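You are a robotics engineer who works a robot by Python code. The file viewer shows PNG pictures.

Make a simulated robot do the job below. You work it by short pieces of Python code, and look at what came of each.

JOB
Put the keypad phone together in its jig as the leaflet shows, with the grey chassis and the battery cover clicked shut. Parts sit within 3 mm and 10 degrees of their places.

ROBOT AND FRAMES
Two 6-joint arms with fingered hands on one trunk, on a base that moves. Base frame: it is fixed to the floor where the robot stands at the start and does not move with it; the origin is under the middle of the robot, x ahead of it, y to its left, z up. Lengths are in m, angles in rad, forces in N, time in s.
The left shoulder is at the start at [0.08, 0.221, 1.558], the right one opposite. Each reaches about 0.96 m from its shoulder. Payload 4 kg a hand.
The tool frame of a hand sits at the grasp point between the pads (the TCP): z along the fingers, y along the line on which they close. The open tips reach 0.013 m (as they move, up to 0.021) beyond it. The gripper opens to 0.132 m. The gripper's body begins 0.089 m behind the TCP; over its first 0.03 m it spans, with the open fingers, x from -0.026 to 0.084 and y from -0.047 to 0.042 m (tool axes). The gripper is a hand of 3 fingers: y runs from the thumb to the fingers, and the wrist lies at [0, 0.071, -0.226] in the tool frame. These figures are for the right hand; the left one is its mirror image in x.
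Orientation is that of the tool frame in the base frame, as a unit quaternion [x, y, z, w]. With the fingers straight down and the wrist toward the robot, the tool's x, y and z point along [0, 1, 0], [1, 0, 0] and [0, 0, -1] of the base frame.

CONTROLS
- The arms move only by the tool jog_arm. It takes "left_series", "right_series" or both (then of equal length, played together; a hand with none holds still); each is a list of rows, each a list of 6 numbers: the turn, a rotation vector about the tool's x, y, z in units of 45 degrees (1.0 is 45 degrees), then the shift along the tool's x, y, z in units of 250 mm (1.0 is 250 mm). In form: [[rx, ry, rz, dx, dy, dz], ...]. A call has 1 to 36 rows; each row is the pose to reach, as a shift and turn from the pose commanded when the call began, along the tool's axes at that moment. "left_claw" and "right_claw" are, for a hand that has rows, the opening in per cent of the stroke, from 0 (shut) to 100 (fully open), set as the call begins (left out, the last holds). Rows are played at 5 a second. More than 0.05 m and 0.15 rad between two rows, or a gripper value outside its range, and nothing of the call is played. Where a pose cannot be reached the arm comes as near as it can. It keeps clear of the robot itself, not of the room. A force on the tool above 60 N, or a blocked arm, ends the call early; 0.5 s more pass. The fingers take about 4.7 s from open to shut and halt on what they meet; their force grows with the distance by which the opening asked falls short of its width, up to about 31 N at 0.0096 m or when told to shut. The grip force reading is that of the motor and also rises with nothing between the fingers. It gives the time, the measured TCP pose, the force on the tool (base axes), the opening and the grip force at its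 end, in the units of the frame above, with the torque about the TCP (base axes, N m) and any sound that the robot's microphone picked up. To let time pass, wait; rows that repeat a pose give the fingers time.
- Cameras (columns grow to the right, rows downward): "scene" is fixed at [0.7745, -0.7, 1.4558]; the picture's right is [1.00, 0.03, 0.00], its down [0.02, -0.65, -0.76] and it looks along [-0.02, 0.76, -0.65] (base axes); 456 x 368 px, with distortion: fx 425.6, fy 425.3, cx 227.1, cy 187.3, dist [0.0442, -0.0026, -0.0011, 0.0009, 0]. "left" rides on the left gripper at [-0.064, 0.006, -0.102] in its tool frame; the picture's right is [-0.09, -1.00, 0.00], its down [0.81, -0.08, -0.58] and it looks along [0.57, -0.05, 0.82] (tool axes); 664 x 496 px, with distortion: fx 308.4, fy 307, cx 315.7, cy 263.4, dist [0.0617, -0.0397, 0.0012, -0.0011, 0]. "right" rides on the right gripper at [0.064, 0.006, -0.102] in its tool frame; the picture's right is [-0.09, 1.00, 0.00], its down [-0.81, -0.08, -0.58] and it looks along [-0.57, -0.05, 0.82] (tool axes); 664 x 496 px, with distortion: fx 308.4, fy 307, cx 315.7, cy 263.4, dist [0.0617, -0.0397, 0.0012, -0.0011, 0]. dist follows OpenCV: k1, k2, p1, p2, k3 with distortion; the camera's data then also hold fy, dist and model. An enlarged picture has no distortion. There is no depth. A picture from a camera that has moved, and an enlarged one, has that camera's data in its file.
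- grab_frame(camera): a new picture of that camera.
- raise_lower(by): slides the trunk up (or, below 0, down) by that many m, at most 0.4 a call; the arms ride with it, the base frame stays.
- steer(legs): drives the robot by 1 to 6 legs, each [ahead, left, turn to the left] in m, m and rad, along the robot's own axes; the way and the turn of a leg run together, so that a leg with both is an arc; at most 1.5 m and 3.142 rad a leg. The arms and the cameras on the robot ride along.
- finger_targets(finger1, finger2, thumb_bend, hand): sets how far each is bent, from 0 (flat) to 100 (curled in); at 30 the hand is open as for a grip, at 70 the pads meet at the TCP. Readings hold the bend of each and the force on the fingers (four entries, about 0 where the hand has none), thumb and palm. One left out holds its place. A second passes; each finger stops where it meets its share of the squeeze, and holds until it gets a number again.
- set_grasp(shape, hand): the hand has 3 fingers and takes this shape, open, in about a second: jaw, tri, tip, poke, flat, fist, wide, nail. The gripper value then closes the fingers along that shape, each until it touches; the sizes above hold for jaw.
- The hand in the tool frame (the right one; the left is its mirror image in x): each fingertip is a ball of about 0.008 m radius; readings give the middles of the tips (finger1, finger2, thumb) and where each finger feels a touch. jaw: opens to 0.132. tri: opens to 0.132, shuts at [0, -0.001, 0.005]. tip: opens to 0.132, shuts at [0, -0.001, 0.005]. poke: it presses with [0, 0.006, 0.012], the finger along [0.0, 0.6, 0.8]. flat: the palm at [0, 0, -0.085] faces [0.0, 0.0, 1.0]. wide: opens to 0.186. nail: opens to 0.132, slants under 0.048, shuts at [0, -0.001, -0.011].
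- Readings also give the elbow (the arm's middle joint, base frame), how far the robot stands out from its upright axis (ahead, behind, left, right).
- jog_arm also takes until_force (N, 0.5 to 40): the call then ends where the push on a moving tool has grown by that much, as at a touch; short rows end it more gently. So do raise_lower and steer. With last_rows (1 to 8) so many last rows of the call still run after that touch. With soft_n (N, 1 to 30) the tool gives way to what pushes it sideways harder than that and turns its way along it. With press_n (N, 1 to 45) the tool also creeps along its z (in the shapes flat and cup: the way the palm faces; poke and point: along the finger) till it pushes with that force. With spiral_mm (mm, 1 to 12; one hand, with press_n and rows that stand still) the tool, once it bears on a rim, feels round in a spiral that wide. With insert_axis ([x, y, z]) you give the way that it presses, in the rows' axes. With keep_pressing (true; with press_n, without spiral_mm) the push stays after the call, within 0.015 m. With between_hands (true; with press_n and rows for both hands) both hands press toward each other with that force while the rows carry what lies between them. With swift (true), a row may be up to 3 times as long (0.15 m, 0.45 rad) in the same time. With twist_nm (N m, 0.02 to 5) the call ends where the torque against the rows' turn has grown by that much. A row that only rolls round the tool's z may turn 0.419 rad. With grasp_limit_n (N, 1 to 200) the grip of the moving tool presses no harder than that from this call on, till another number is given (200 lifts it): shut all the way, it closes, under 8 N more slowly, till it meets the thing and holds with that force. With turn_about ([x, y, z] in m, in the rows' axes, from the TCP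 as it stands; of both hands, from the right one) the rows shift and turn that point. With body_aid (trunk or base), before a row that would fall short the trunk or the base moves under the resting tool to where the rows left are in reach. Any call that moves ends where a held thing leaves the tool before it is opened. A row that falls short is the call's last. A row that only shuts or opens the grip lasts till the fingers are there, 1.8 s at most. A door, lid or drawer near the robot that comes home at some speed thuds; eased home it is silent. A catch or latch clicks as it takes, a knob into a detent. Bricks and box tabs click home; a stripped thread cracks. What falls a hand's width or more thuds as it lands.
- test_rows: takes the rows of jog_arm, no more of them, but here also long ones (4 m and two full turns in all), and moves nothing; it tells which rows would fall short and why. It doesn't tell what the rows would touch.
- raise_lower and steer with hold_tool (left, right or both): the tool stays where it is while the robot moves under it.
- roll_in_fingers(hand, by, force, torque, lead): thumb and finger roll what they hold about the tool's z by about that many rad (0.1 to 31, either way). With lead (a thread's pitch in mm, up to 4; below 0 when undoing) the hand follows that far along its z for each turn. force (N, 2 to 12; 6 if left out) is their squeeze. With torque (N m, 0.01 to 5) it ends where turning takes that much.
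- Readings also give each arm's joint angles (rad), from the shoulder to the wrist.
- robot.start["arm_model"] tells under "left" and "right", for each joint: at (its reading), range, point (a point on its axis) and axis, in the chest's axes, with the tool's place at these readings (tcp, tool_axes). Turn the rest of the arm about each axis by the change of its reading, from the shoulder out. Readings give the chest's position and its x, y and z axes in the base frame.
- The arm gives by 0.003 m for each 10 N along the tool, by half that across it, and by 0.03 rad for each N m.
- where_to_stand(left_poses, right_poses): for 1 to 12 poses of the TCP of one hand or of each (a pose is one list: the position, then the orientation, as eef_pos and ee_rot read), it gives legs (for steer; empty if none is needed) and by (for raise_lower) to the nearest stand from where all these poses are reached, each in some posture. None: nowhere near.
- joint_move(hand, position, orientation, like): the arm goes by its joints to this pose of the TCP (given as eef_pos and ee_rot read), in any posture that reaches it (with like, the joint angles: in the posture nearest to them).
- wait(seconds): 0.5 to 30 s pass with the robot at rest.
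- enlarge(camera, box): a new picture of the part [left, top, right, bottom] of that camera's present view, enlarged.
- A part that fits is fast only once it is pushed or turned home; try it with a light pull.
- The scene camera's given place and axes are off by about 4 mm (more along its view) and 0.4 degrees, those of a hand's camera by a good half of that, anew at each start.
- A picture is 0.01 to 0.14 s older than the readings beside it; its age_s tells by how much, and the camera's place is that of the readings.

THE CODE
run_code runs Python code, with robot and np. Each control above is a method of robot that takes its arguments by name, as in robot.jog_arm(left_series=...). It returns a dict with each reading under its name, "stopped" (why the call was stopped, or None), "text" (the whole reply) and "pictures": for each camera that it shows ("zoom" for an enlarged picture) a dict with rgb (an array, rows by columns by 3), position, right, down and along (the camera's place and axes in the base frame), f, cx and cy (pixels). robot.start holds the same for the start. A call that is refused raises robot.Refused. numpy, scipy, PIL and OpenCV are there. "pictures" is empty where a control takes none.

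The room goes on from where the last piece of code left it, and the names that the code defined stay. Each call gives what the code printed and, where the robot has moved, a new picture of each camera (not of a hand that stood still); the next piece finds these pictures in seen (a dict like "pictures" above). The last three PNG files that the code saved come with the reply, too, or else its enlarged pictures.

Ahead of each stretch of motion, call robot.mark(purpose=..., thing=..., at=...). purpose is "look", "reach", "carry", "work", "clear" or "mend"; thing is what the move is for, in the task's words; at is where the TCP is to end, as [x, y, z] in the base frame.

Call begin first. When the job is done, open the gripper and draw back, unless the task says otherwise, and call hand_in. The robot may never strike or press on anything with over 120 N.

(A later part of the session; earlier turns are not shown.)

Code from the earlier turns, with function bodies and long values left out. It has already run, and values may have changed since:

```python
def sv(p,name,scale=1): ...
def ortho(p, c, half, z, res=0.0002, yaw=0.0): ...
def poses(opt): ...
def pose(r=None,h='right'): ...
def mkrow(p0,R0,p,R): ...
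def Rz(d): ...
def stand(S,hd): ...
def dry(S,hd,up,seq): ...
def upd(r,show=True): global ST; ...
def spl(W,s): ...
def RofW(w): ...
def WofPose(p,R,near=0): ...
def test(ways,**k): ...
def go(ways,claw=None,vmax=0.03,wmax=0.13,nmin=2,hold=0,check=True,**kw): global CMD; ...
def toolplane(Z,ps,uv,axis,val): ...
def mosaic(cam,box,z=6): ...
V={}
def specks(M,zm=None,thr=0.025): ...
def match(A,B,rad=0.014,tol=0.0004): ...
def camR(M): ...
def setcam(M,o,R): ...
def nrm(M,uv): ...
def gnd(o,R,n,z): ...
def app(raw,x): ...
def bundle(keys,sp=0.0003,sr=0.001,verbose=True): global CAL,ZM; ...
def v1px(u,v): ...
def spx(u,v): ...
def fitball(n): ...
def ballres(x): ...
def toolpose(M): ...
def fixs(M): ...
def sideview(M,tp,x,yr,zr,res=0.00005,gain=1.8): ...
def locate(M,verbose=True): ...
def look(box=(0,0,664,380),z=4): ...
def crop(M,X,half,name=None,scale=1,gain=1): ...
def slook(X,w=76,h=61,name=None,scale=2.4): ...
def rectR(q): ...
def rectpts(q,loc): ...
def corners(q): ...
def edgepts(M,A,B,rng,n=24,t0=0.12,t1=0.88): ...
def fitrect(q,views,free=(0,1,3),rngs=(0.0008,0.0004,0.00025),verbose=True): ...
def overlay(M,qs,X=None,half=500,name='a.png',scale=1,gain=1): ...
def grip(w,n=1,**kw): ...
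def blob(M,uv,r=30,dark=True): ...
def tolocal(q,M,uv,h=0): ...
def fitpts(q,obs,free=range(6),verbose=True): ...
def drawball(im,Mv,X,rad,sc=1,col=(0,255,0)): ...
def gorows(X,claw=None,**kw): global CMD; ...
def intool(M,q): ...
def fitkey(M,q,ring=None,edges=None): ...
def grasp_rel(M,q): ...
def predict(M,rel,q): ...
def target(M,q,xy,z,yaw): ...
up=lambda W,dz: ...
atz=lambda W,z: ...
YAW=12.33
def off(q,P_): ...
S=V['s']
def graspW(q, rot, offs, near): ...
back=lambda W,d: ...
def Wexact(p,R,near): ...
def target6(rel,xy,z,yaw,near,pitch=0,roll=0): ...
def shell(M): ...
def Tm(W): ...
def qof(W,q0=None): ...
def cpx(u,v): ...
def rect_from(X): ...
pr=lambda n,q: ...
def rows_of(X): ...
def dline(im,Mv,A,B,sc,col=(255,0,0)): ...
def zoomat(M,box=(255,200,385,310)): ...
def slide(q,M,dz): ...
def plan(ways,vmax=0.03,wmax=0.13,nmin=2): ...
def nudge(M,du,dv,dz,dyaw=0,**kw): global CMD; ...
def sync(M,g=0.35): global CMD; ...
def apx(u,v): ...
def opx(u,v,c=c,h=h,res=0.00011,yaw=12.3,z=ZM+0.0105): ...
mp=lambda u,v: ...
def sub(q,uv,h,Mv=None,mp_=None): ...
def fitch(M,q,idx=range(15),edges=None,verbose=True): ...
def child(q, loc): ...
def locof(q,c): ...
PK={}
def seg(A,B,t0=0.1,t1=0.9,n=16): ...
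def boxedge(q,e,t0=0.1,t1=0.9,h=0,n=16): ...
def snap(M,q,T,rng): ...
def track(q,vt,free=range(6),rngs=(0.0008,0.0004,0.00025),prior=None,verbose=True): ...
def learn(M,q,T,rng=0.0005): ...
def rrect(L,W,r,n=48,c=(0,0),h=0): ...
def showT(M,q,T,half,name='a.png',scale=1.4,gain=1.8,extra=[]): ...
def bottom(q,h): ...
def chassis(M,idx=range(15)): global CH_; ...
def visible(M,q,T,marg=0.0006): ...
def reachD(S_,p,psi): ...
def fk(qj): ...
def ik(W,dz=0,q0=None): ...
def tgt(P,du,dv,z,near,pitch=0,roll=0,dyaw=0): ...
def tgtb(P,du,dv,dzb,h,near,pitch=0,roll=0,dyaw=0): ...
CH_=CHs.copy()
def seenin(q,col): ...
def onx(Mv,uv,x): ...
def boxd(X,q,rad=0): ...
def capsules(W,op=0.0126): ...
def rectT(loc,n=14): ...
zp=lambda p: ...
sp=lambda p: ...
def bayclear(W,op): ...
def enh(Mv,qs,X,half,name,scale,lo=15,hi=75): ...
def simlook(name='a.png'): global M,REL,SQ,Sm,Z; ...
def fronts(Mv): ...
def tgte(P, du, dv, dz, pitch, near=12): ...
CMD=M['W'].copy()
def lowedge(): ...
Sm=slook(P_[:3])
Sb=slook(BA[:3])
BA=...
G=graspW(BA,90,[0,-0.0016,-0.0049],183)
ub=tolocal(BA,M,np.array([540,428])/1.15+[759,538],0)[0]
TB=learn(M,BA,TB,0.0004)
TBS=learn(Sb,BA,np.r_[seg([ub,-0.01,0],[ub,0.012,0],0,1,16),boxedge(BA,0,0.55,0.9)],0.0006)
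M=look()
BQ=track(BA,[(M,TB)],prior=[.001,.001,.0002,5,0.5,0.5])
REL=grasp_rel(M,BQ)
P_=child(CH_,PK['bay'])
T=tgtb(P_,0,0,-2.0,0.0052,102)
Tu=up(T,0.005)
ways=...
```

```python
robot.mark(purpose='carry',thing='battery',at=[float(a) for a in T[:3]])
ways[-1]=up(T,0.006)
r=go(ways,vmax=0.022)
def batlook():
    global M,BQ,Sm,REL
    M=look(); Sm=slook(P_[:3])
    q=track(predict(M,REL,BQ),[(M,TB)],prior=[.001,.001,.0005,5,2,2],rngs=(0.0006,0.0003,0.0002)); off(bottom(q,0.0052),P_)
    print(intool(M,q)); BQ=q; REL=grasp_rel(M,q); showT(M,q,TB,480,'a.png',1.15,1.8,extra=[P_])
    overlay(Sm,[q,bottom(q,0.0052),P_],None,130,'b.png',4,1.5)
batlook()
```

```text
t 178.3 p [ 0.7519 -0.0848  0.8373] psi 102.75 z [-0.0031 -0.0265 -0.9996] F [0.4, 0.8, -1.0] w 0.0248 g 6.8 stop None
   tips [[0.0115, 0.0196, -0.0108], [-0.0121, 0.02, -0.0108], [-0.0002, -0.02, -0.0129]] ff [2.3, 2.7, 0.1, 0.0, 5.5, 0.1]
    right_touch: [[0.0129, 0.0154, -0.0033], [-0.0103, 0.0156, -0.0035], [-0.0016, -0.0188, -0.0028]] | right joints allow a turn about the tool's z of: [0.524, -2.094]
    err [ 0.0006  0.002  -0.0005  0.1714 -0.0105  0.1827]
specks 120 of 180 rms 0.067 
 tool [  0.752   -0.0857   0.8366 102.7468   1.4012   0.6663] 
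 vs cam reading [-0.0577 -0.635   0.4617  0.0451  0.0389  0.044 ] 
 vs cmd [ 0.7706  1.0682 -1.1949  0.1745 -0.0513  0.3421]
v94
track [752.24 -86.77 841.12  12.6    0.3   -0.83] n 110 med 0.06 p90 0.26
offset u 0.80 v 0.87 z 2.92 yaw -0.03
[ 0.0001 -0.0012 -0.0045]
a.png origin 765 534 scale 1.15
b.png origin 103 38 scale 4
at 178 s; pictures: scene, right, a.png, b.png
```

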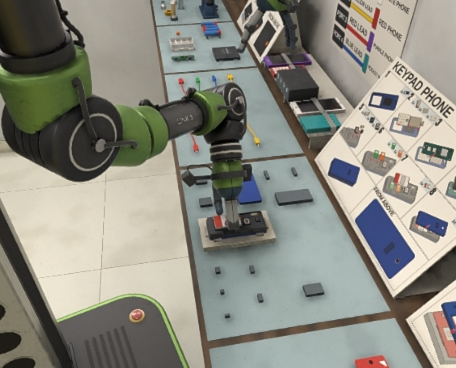

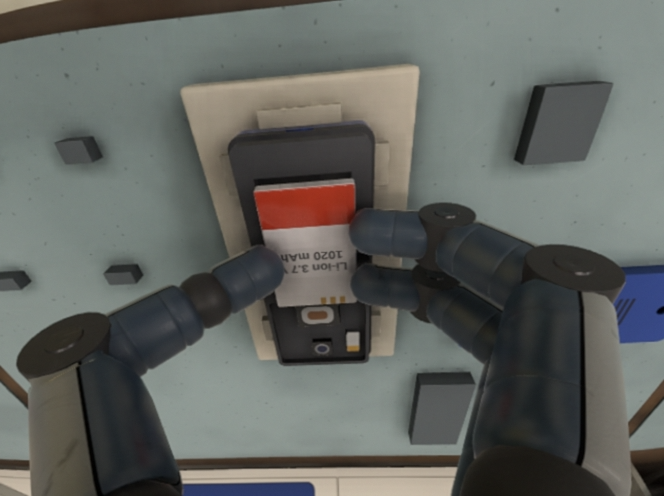

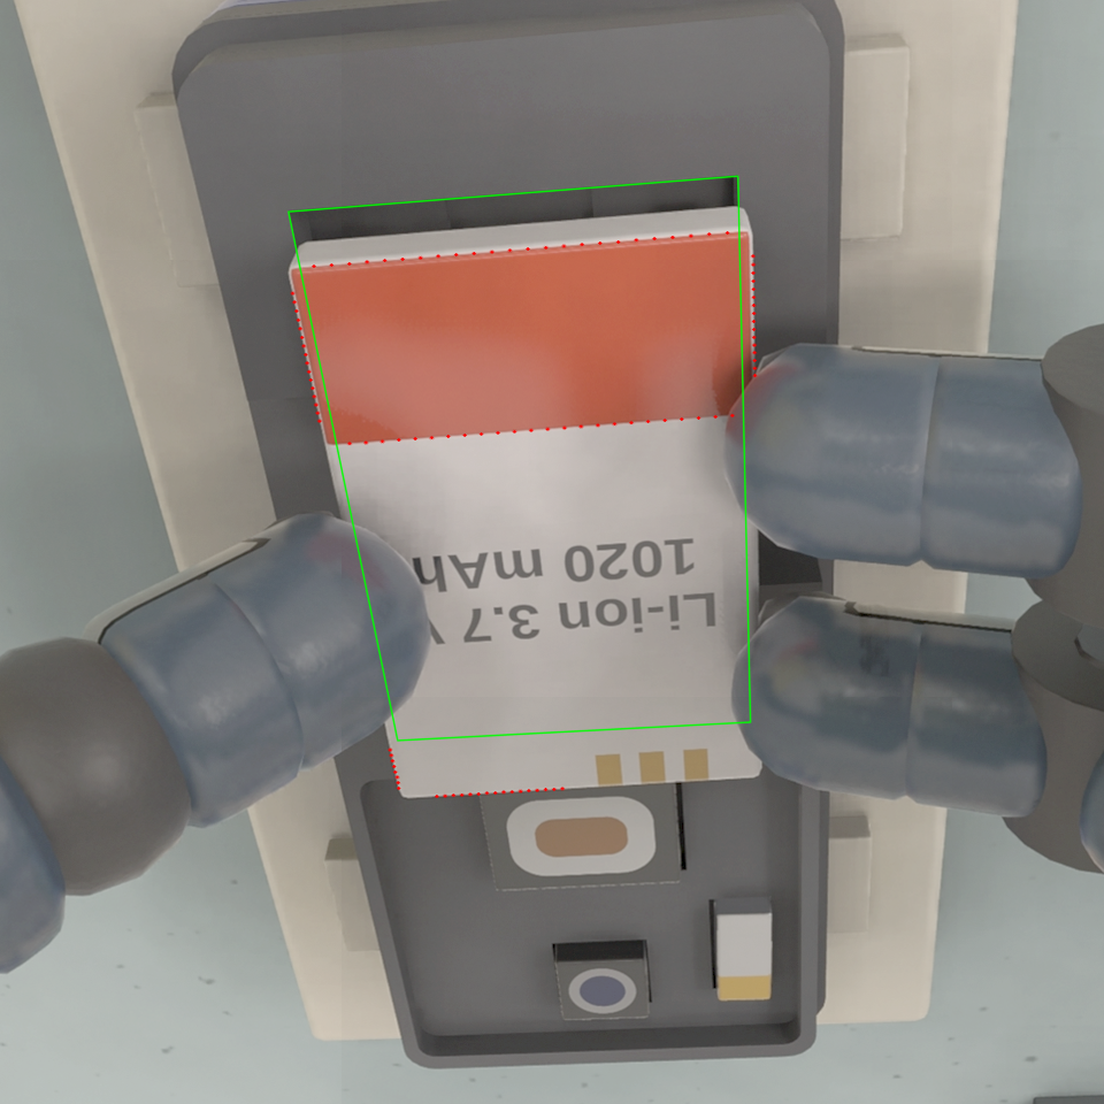

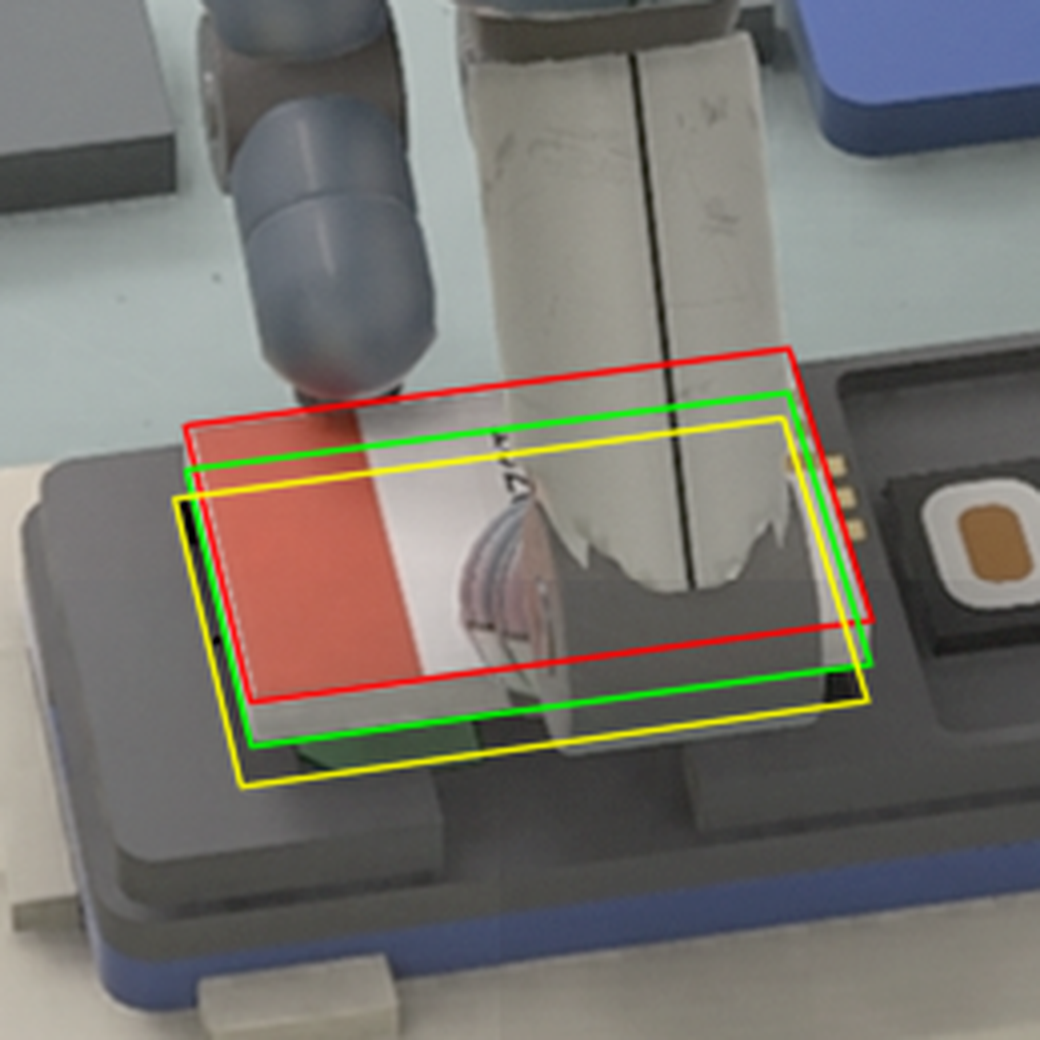

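```python
sync(M,0.65)
T=tgtb(P_,0,0,-0.9,0.0052,102)
r=go([up(T,0.003),T],vmax=0.002,nmin=6)
batlook()
```

```text
t 179.6 p [ 0.7516 -0.0863  0.8351] psi 102.63 z [-0.0027 -0.0124 -0.9999] F [-1.1, 0.2, 1.8] w 0.0246 g 7.0 stop None
   tips [[0.0115, 0.0196, -0.0108], [-0.0121, 0.02, -0.0108], [0.0001, -0.0204, -0.0127]] ff [2.3, 2.9, 0.1, 0.0, 5.9, 0.0]
    right_touch: [[0.0118, 0.0144, -0.0038], [-0.0114, 0.0149, -0.0044], [0.0005, -0.0192, -0.0027]] | right joints allow a turn about the tool's z of: [0.698, -2.094]
    err [ 0.0001  0.0005  0.0023 -0.1488  0.0852 -0.0654]
specks 111 of 171 rms 0.069 
 tool [  0.7522  -0.0876   0.8338 102.7611   0.7224   0.2331] 
 vs cam reading [ 0.7156 -1.5394  0.316   0.0109 -0.0572  0.0273] 
 vs cmd [ 0.7599 -0.8422  0.9367 -0.0175  0.1496 -0.1356]
v95
track [752.49 -89.26 838.19  12.58  -0.03   0.98] n 110 med 0.07 p90 0.27
offset u 0.54 v -1.45 z -0.01 yaw -0.06
[ 0.0001 -0.0017 -0.0044]
a.png origin 759 534 scale 1.15
b.png origin 104 49 scale 4
at 180 s; pictures: scene, a.png, b.png
```

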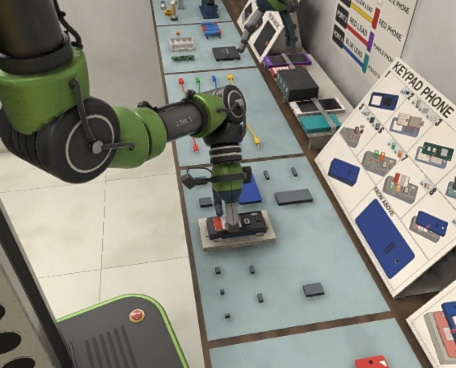

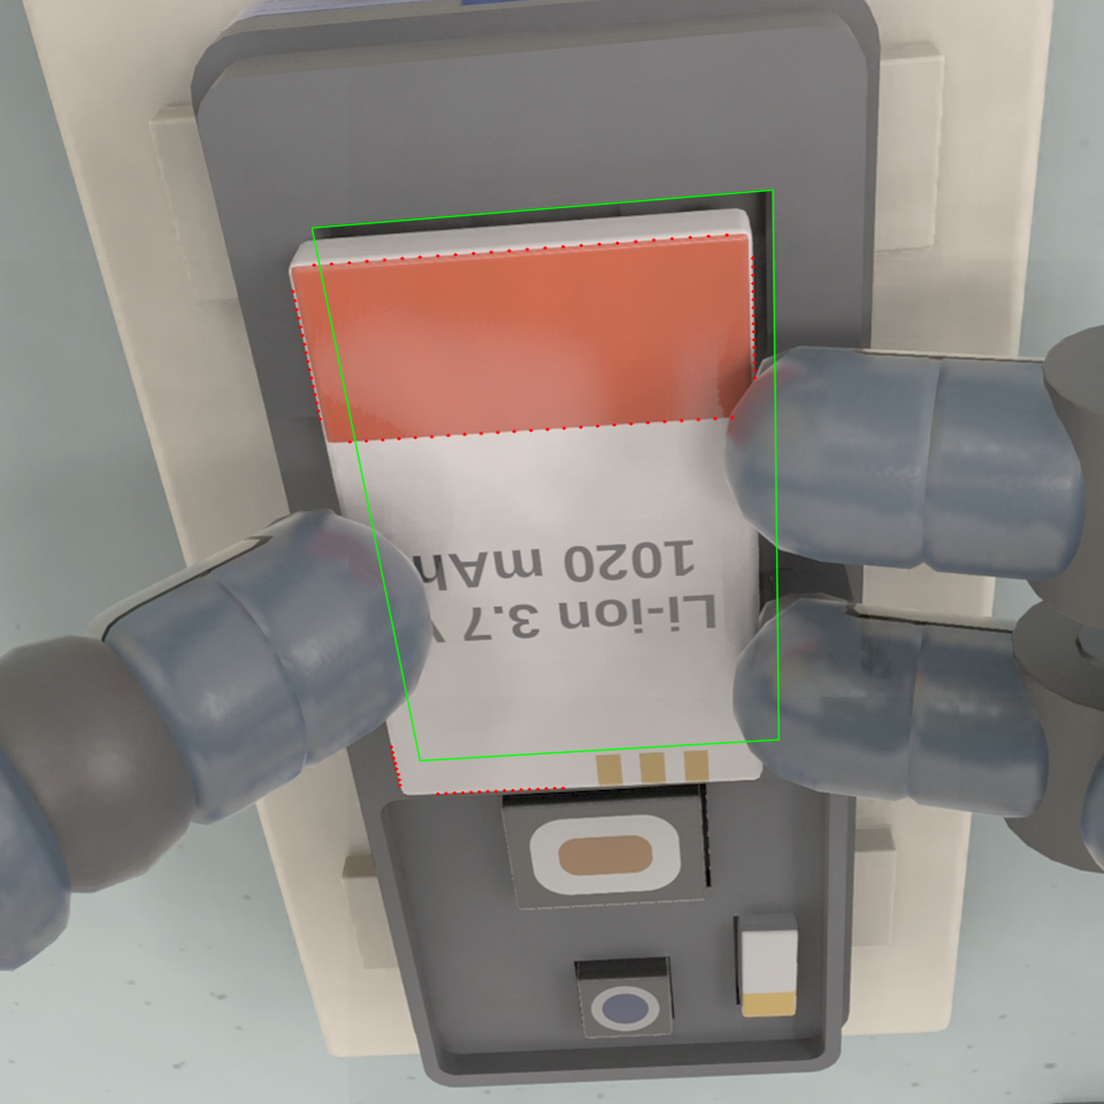

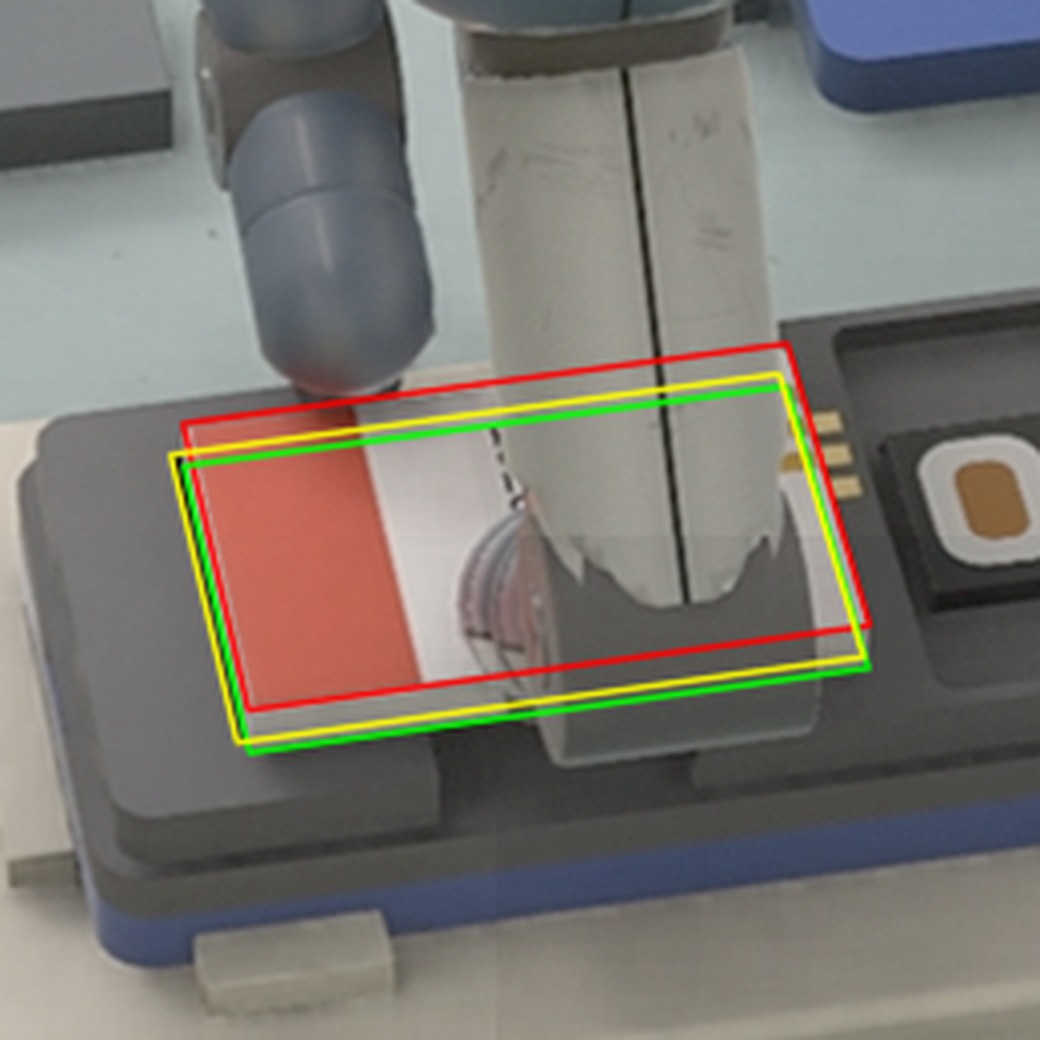

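```python
CMD=M['W'].copy(); CMD[2]-=0.0007
d=Rz(YAW)@np.array([-0.5,1.0,0])/1000
def sh(W,d,dz=0): W=W.copy(); W[:3]+=d; W[2]+=dz; return W
C0=CMD.copy()
r=gorows([sh(C0,d*0.3,0.0009),sh(C0,d*0.9,0.0012),sh(C0,d,0.0011),sh(C0,d,0.0005),sh(C0,d,-0.0002),sh(C0,d,-0.0003)])
batlook()
```

```text
t 181.0 p [ 0.7515 -0.087   0.8335] psi 102.63 z [-0.0027 -0.0124 -0.9999] F [0.4, 0.0, 0.4] w 0.0245 g 6.9 stop None
   tips [[0.0115, 0.0196, -0.0108], [-0.0121, 0.02, -0.0108], [0.0003, -0.0208, -0.0118]] ff [2.3, 2.4, 0.0, 0.1, 5.0, 0.0]
    right_touch: [[0.0119, 0.0153, -0.0037], [-0.0121, 0.0149, -0.004], [0.0011, -0.0186, -0.0032]] | right joints allow a turn about the tool's z of: [0.698, -2.094]
    err [-0.     -0.0003  0.0007 -0.1314 -0.0643  0.0703]
specks 108 of 166 rms 0.070 
 tool [  0.7516  -0.0868   0.8333 102.7648   0.6785   0.2589] 
 vs cam reading [ 0.1075 -0.774   0.9307 -0.0133  0.0157  0.0264] 
 vs cmd [ 0.0984 -0.0815  0.5703  0.0037 -0.044   0.0258]
v96
track [751.91 -88.52 837.73  12.64   0.09   1.24] n 110 med 0.06 p90 0.29
offset u 0.12 v -0.58 z -0.47 yaw 0.01
[ 0.0001 -0.0018 -0.0044]
a.png origin 759 534 scale 1.15
b.png origin 102 48 scale 4
at 181 s; pictures: scene, a.png, b.png
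```

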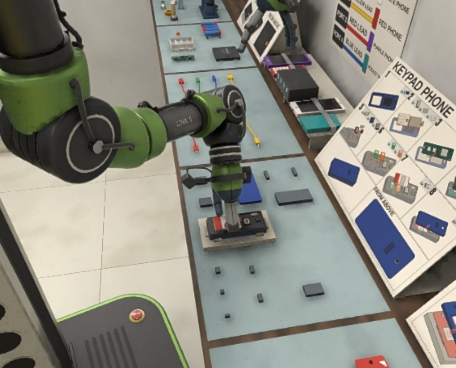

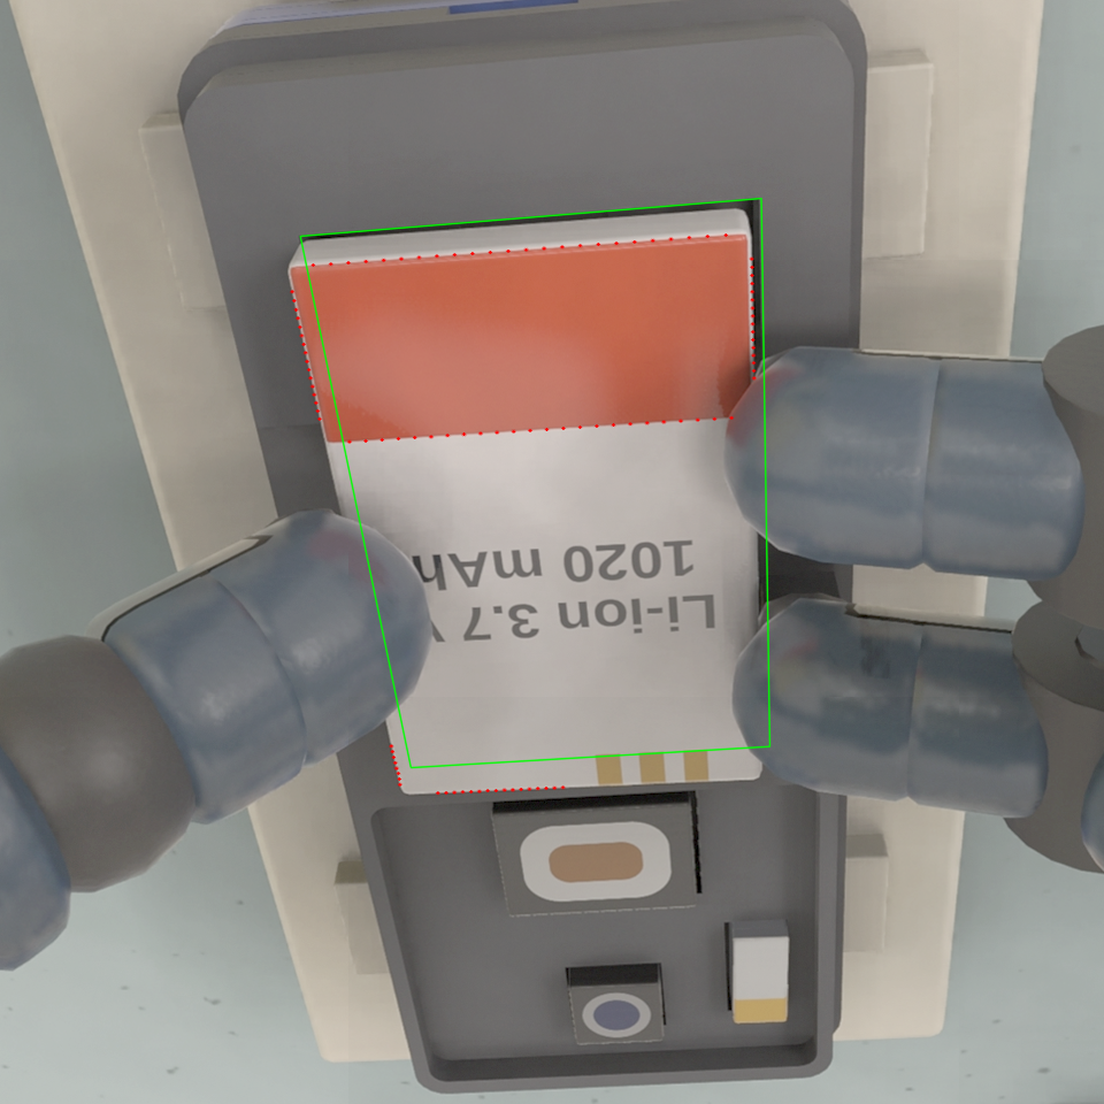

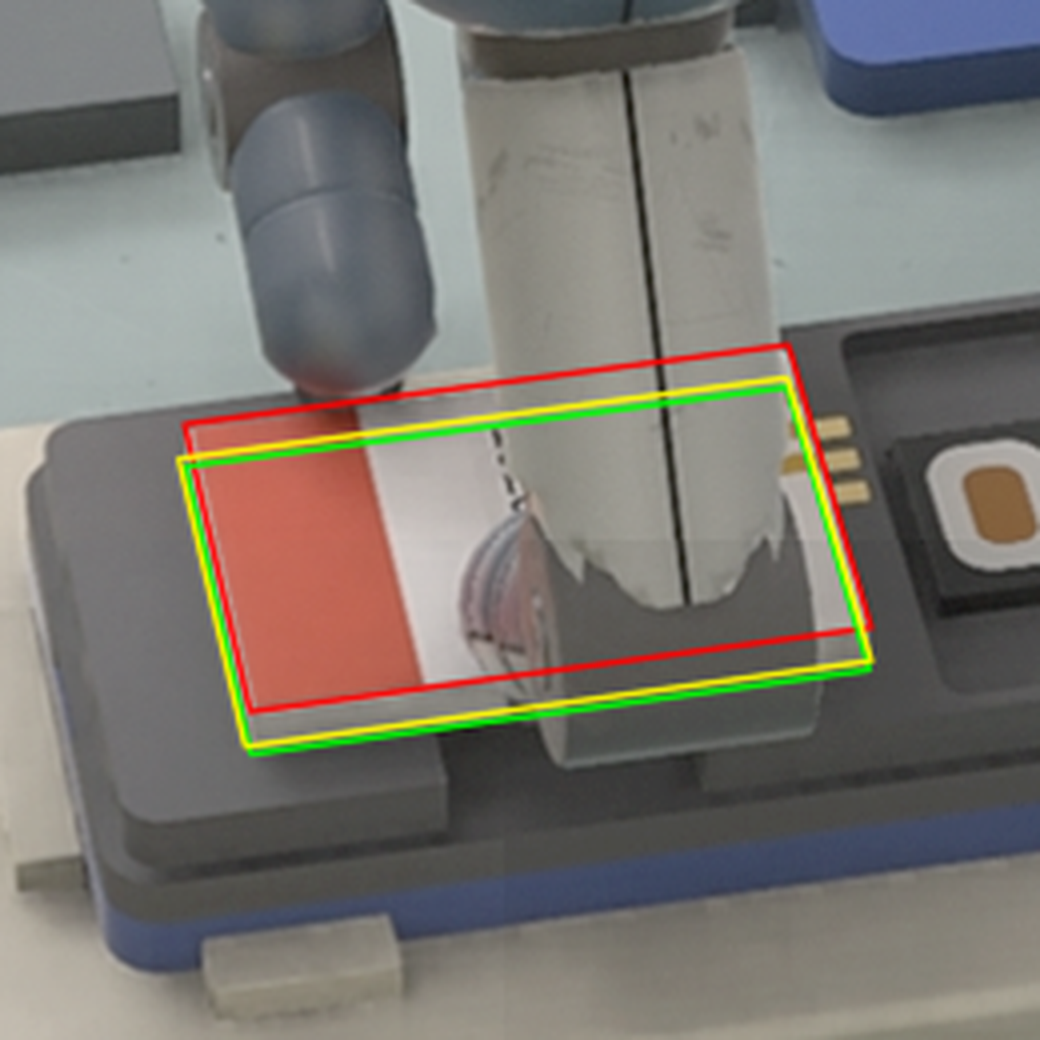

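```python
r=nudge(M,-0.05,0.35,-2.0)
batlook()
```

```text
t 181.9 p [ 0.7513 -0.0863  0.8307] psi 102.63 z [-0.0029 -0.0104 -0.9999] F [-0.4, 0.0, -0.7] w 0.0246 g 7.0 stop None
   tips [[0.0115, 0.0196, -0.0108], [-0.0121, 0.02, -0.0108], [0.0003, -0.0208, -0.0118]] ff [2.8, 2.8, 0.1, 0.0, 6.0, 0.0]
    right_touch: [[0.0124, 0.0155, -0.0037], [-0.011, 0.015, -0.0039], [-0.0005, -0.0198, -0.0019]] | right joints allow a turn about the tool's z of: [4.014, -2.094]
    err [-0.0002  0.0002 -0.0006 -0.135  -0.1342  0.0319]
specks 102 of 155 rms 0.066 
 tool [  0.7512  -0.0861   0.8314 102.7736   0.6658   0.2467] 
 vs cam reading [ 0.0628 -0.6912  0.4944  0.0761  0.0092  0.0148] 
 vs cmd [-0.3128  0.373   0.0635  0.0088 -0.0127 -0.0122]
v97
track [751.5  -87.78 835.7   12.65   0.28   1.42] n 110 med 0.06 p90 0.30
offset u -0.14 v 0.25 z -2.50 yaw 0.02
[ 0.0001 -0.0017 -0.0043]
a.png origin 759 534 scale 1.15
b.png origin 101 51 scale 4
at 182 s; pictures: scene, a.png, b.png
```

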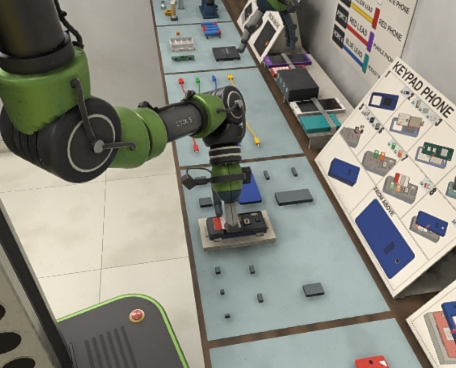

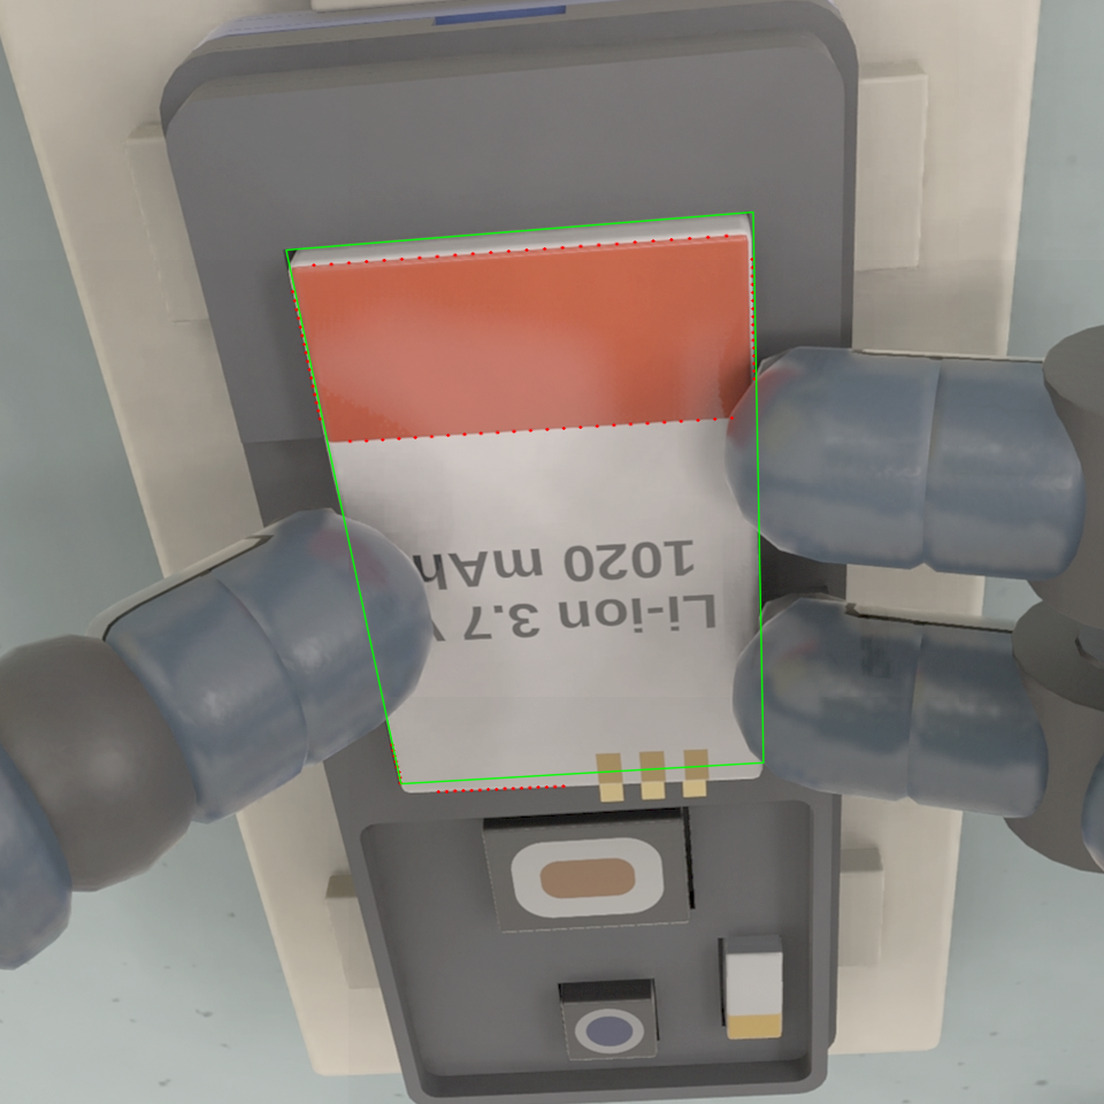

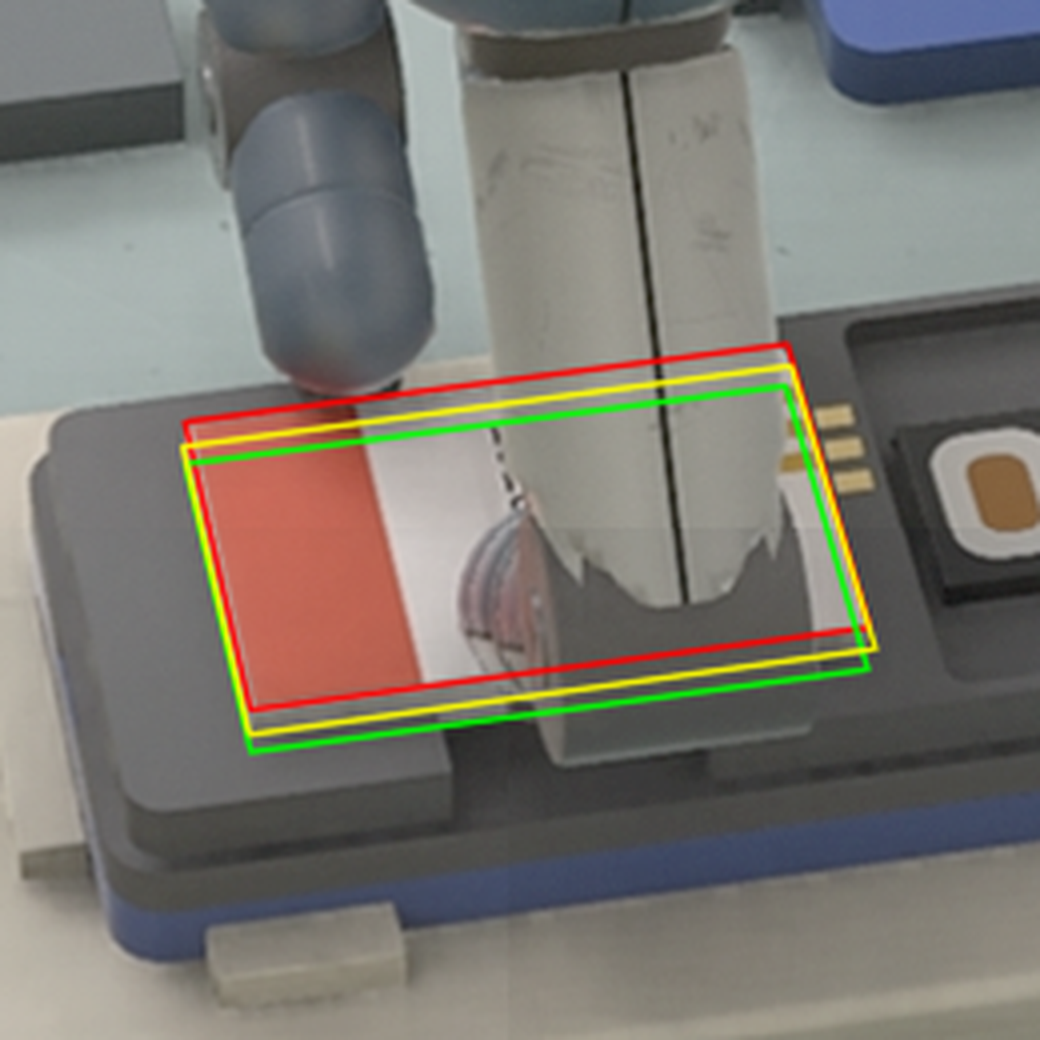

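```python
robot.mark(purpose='clear',thing='battery',at=[float(a) for a in CMD[:3]])
r=grip(0.032)
M=look(); Sm=slook(P_[:3])
q=BQ.copy(); q[:3]=P_[:3]-[0,0,0.0004]; q[4:6]=0
q=track(q,[(M,TB),(Sm,TBS[:16])],prior=[.001,.001,.001,5,2,2],rngs=(0.0008,0.0004,0.0002)); off(q,P_); BQ=q
showT(M,q,TB,480,'a.png',1.15,1.8); crop(Sm,P_[:3],130,'b.png',4,1.6)
CV=np.array([0.79,0.060,0.8107,102.3,0,0,0.1193,0.0517])
sv(np.concatenate([ortho(S,CV[:2],(0.075,0.045),0.8107,0.00015,np.radians(102.3)),ortho(V['v59'],CV[:2],(0.075,0.045),0.8107,0.00015,np.radians(102.3))],1),'c.png')
```

```text
t 182.9 p [ 0.7513 -0.0864  0.8308] psi 102.63 z [-0.0027 -0.0124 -0.9999] F [-0.2, 0.3, -0.7] w 0.0311 g 0.0 stop None
   tips [[0.0128, 0.0232, -0.011], [-0.0116, 0.0229, -0.0116], [-0.0005, -0.0256, -0.0114]] ff [0.1, 0.0, 0.0, 0.0, 0.0, 0.0]
    right_mean force: [0.13, 0.11, 0.2] | right joints allow a turn about the tool's z of: [4.014, -2.094]
specks 100 of 150 rms 0.068 
 tool [  0.7512  -0.0862   0.8315 102.7714   0.671    0.2506] 
 vs cam reading [ 0.0554 -0.6735  0.5585  0.0777  0.0027  0.0151] 
 vs cmd [-0.3212  0.2647  0.1251  0.0066 -0.0075 -0.0083]
v98
track [751.58 -88.04 832.19  12.79  -0.16   0.07] n 126 med 0.17 p90 0.63
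offset u -0.09 v -0.16 z -0.81 yaw 0.16
a.png origin 759 514 scale 1.15
b.png origin 101 57 scale 4
at 183 s; pictures: scene, right, a.png, b.png, c.png
```

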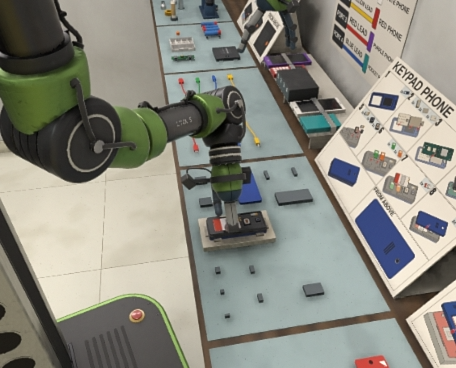

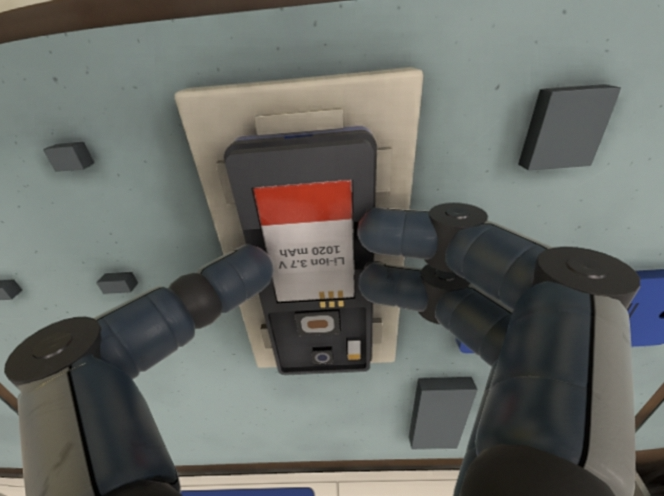

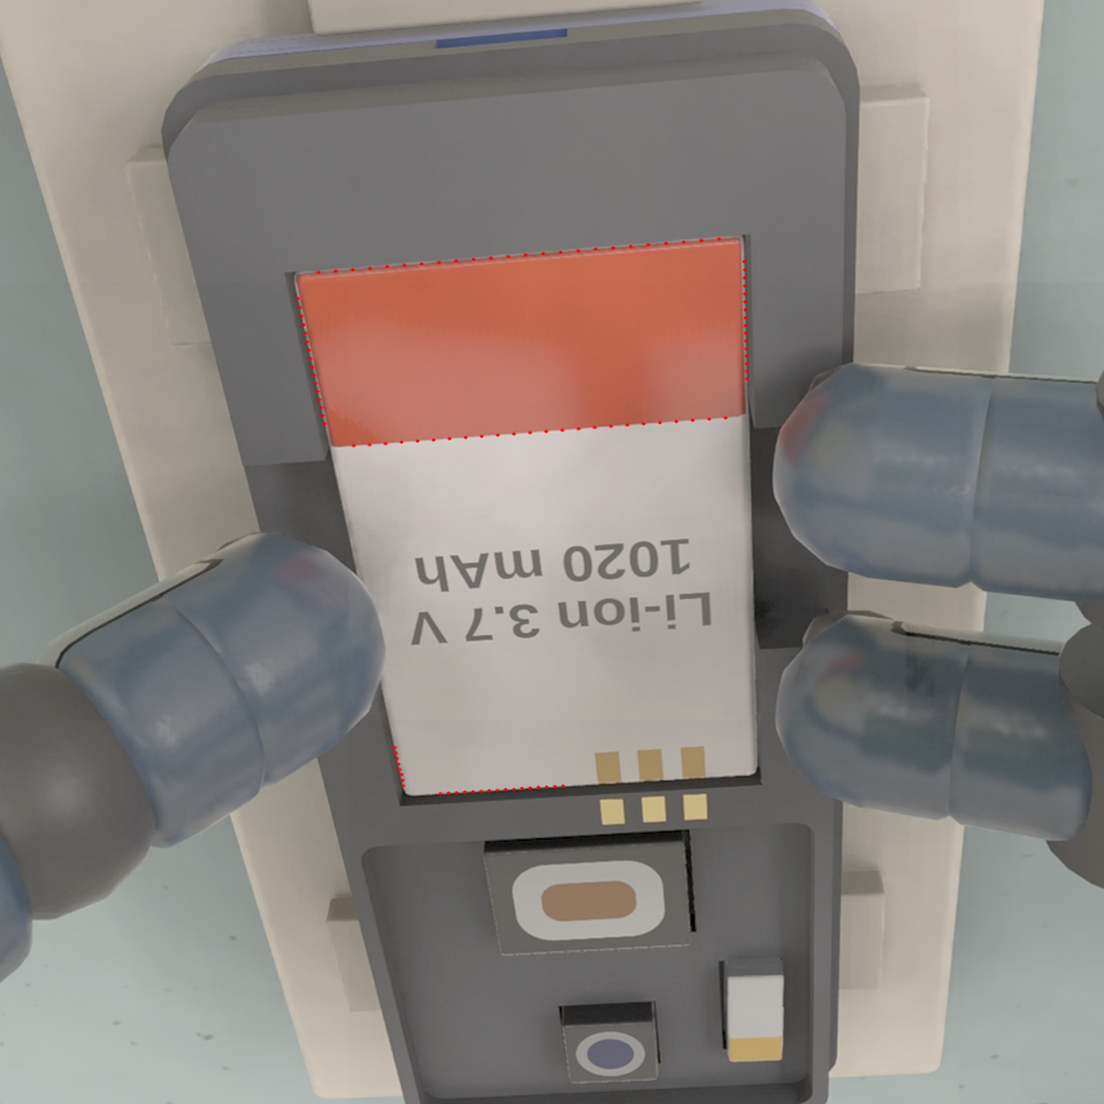

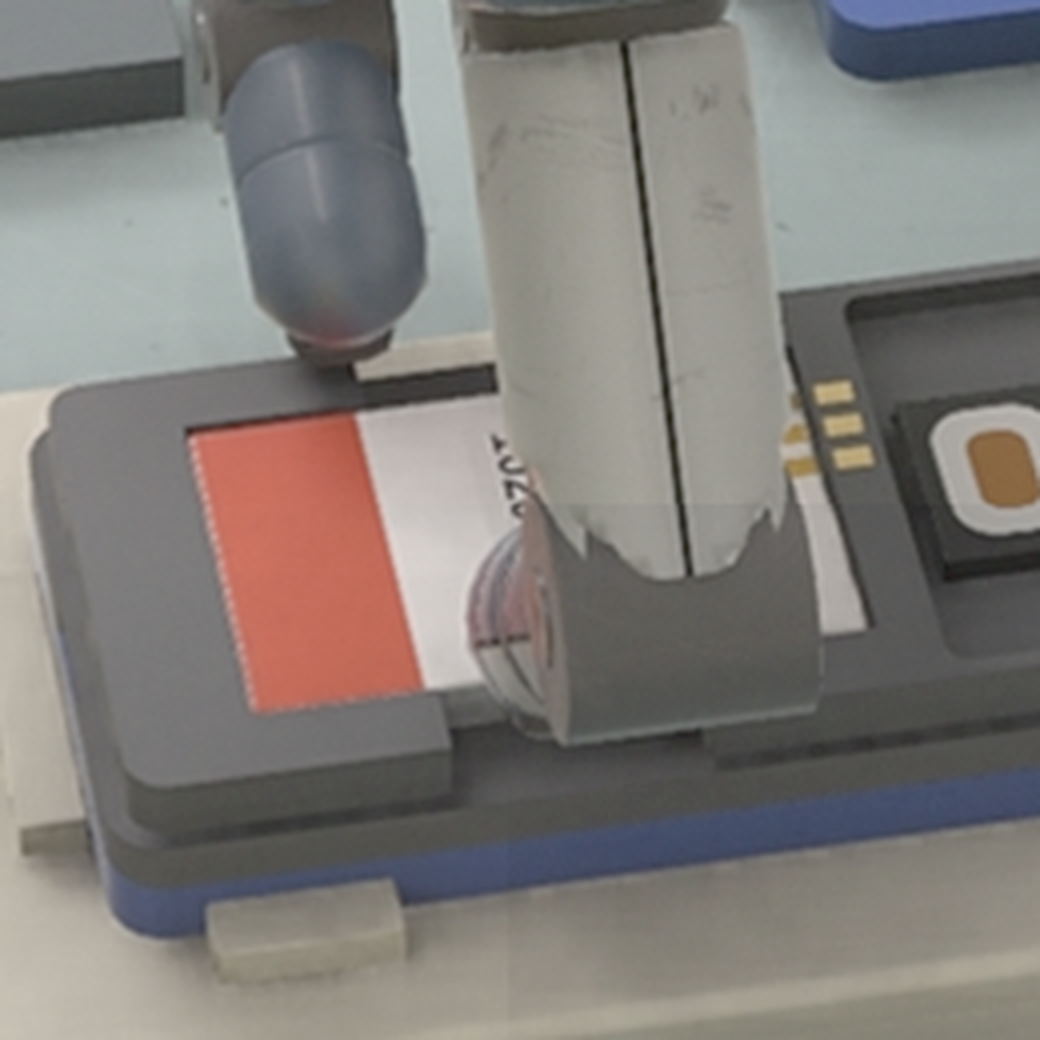

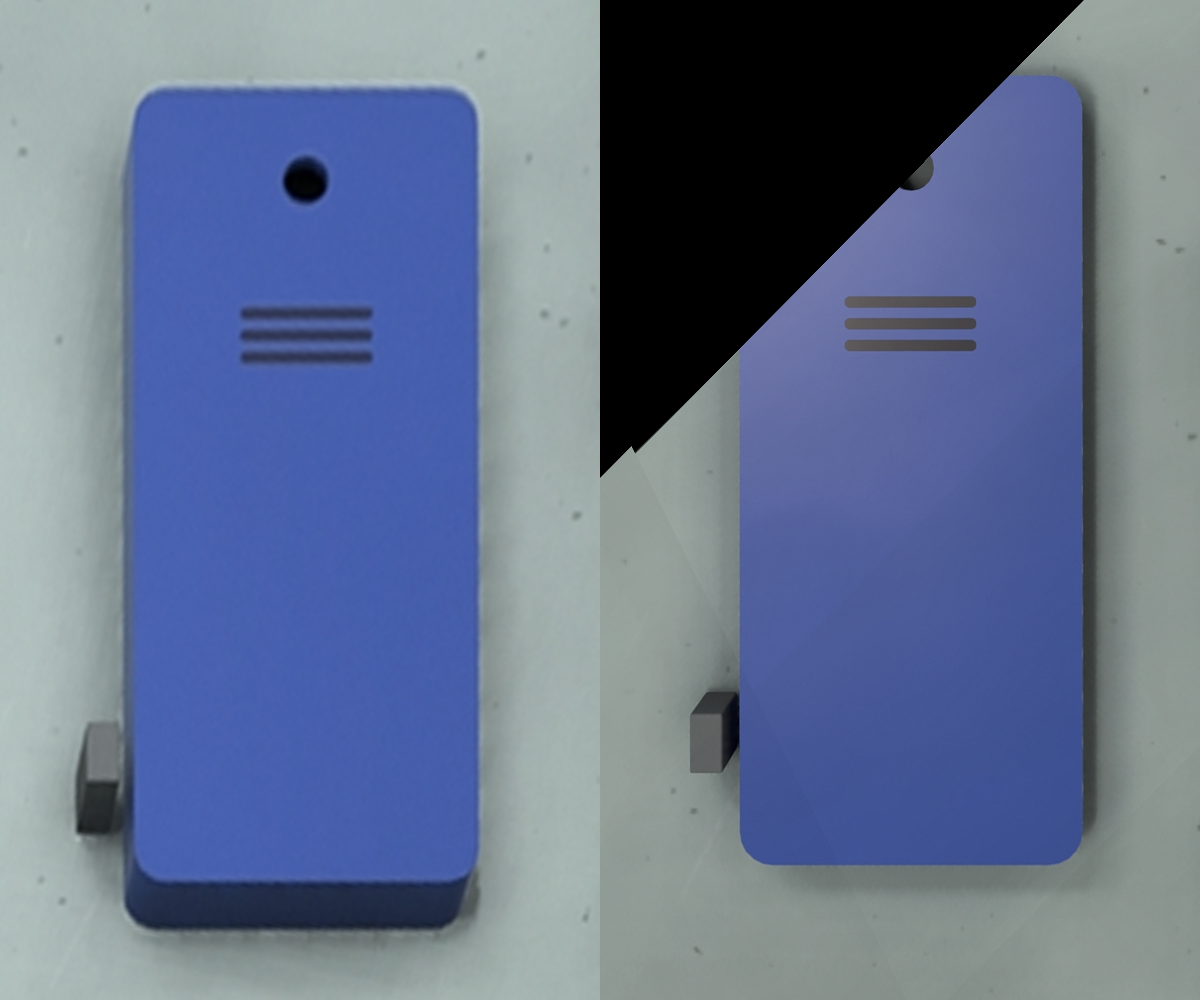

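```python
chassis(M,range(12,15)); CHs=CH_.copy()
CV[2]=0.8094; CV[:3]+=Rz(102.3)@np.array([0.0038,-0.0012,0])
CV=fitrect(CV,[(S,[0,1,2]),(V['v59'],[1,2,(3,.3,.6)]),(V['v64'],[1,2,(3,.3,.6)])],free=(0,1,2,3,6,7),rngs=(0.0015,0.0008,0.0004))
sv(np.concatenate([ortho(v,CV[:2],(0.07,0.05),CV[2],0.00015,np.radians(CV[3])) for v in (S,V['v64'])],1),'c.png')
q=fitrect(CH_,[(M,[0,(1,.72,.9),(3,.1,.2),2])],free=(0,1,3)); print(CH_)
overlay(M,[q],CH_[:3]-Rz(YAW)@[0.018,0,0],(450,540),'a.png',1.1,2.2)
```

```text
fitpts [771.11 -83.78 832.79  12.8    0.     0.   115.79  48.22] rms px 0.06
offset u 0.04 v -0.24 z 0.00 yaw 0.16
fit [790.46  64.32 809.16 102.36   0.     0.   119.45  51.9 ] res px [(0, 24, 0.0), (1, 24, 0.2), (2, 24, 0.0), (1, 24, 0.2), (2, 24, 0.0), (3, 24, 0.0), (1, 24, 0.1), (2, 24, 0.0), (3, 24, 0.0)]
fit [771.09 -83.69 832.79  12.76   0.     0.   115.79  48.22] res px [(0, 24, 0.5), (1, 24, 0.0), (3, 22, 0.0), (2, 24, 0.2)]
[ 0.7711 -0.0838  0.8328 12.7968  0.      0.      0.1158  0.0482]
a.png origin 790 475 scale 1.1
at 183 s; pictures: c.png, a.png
```

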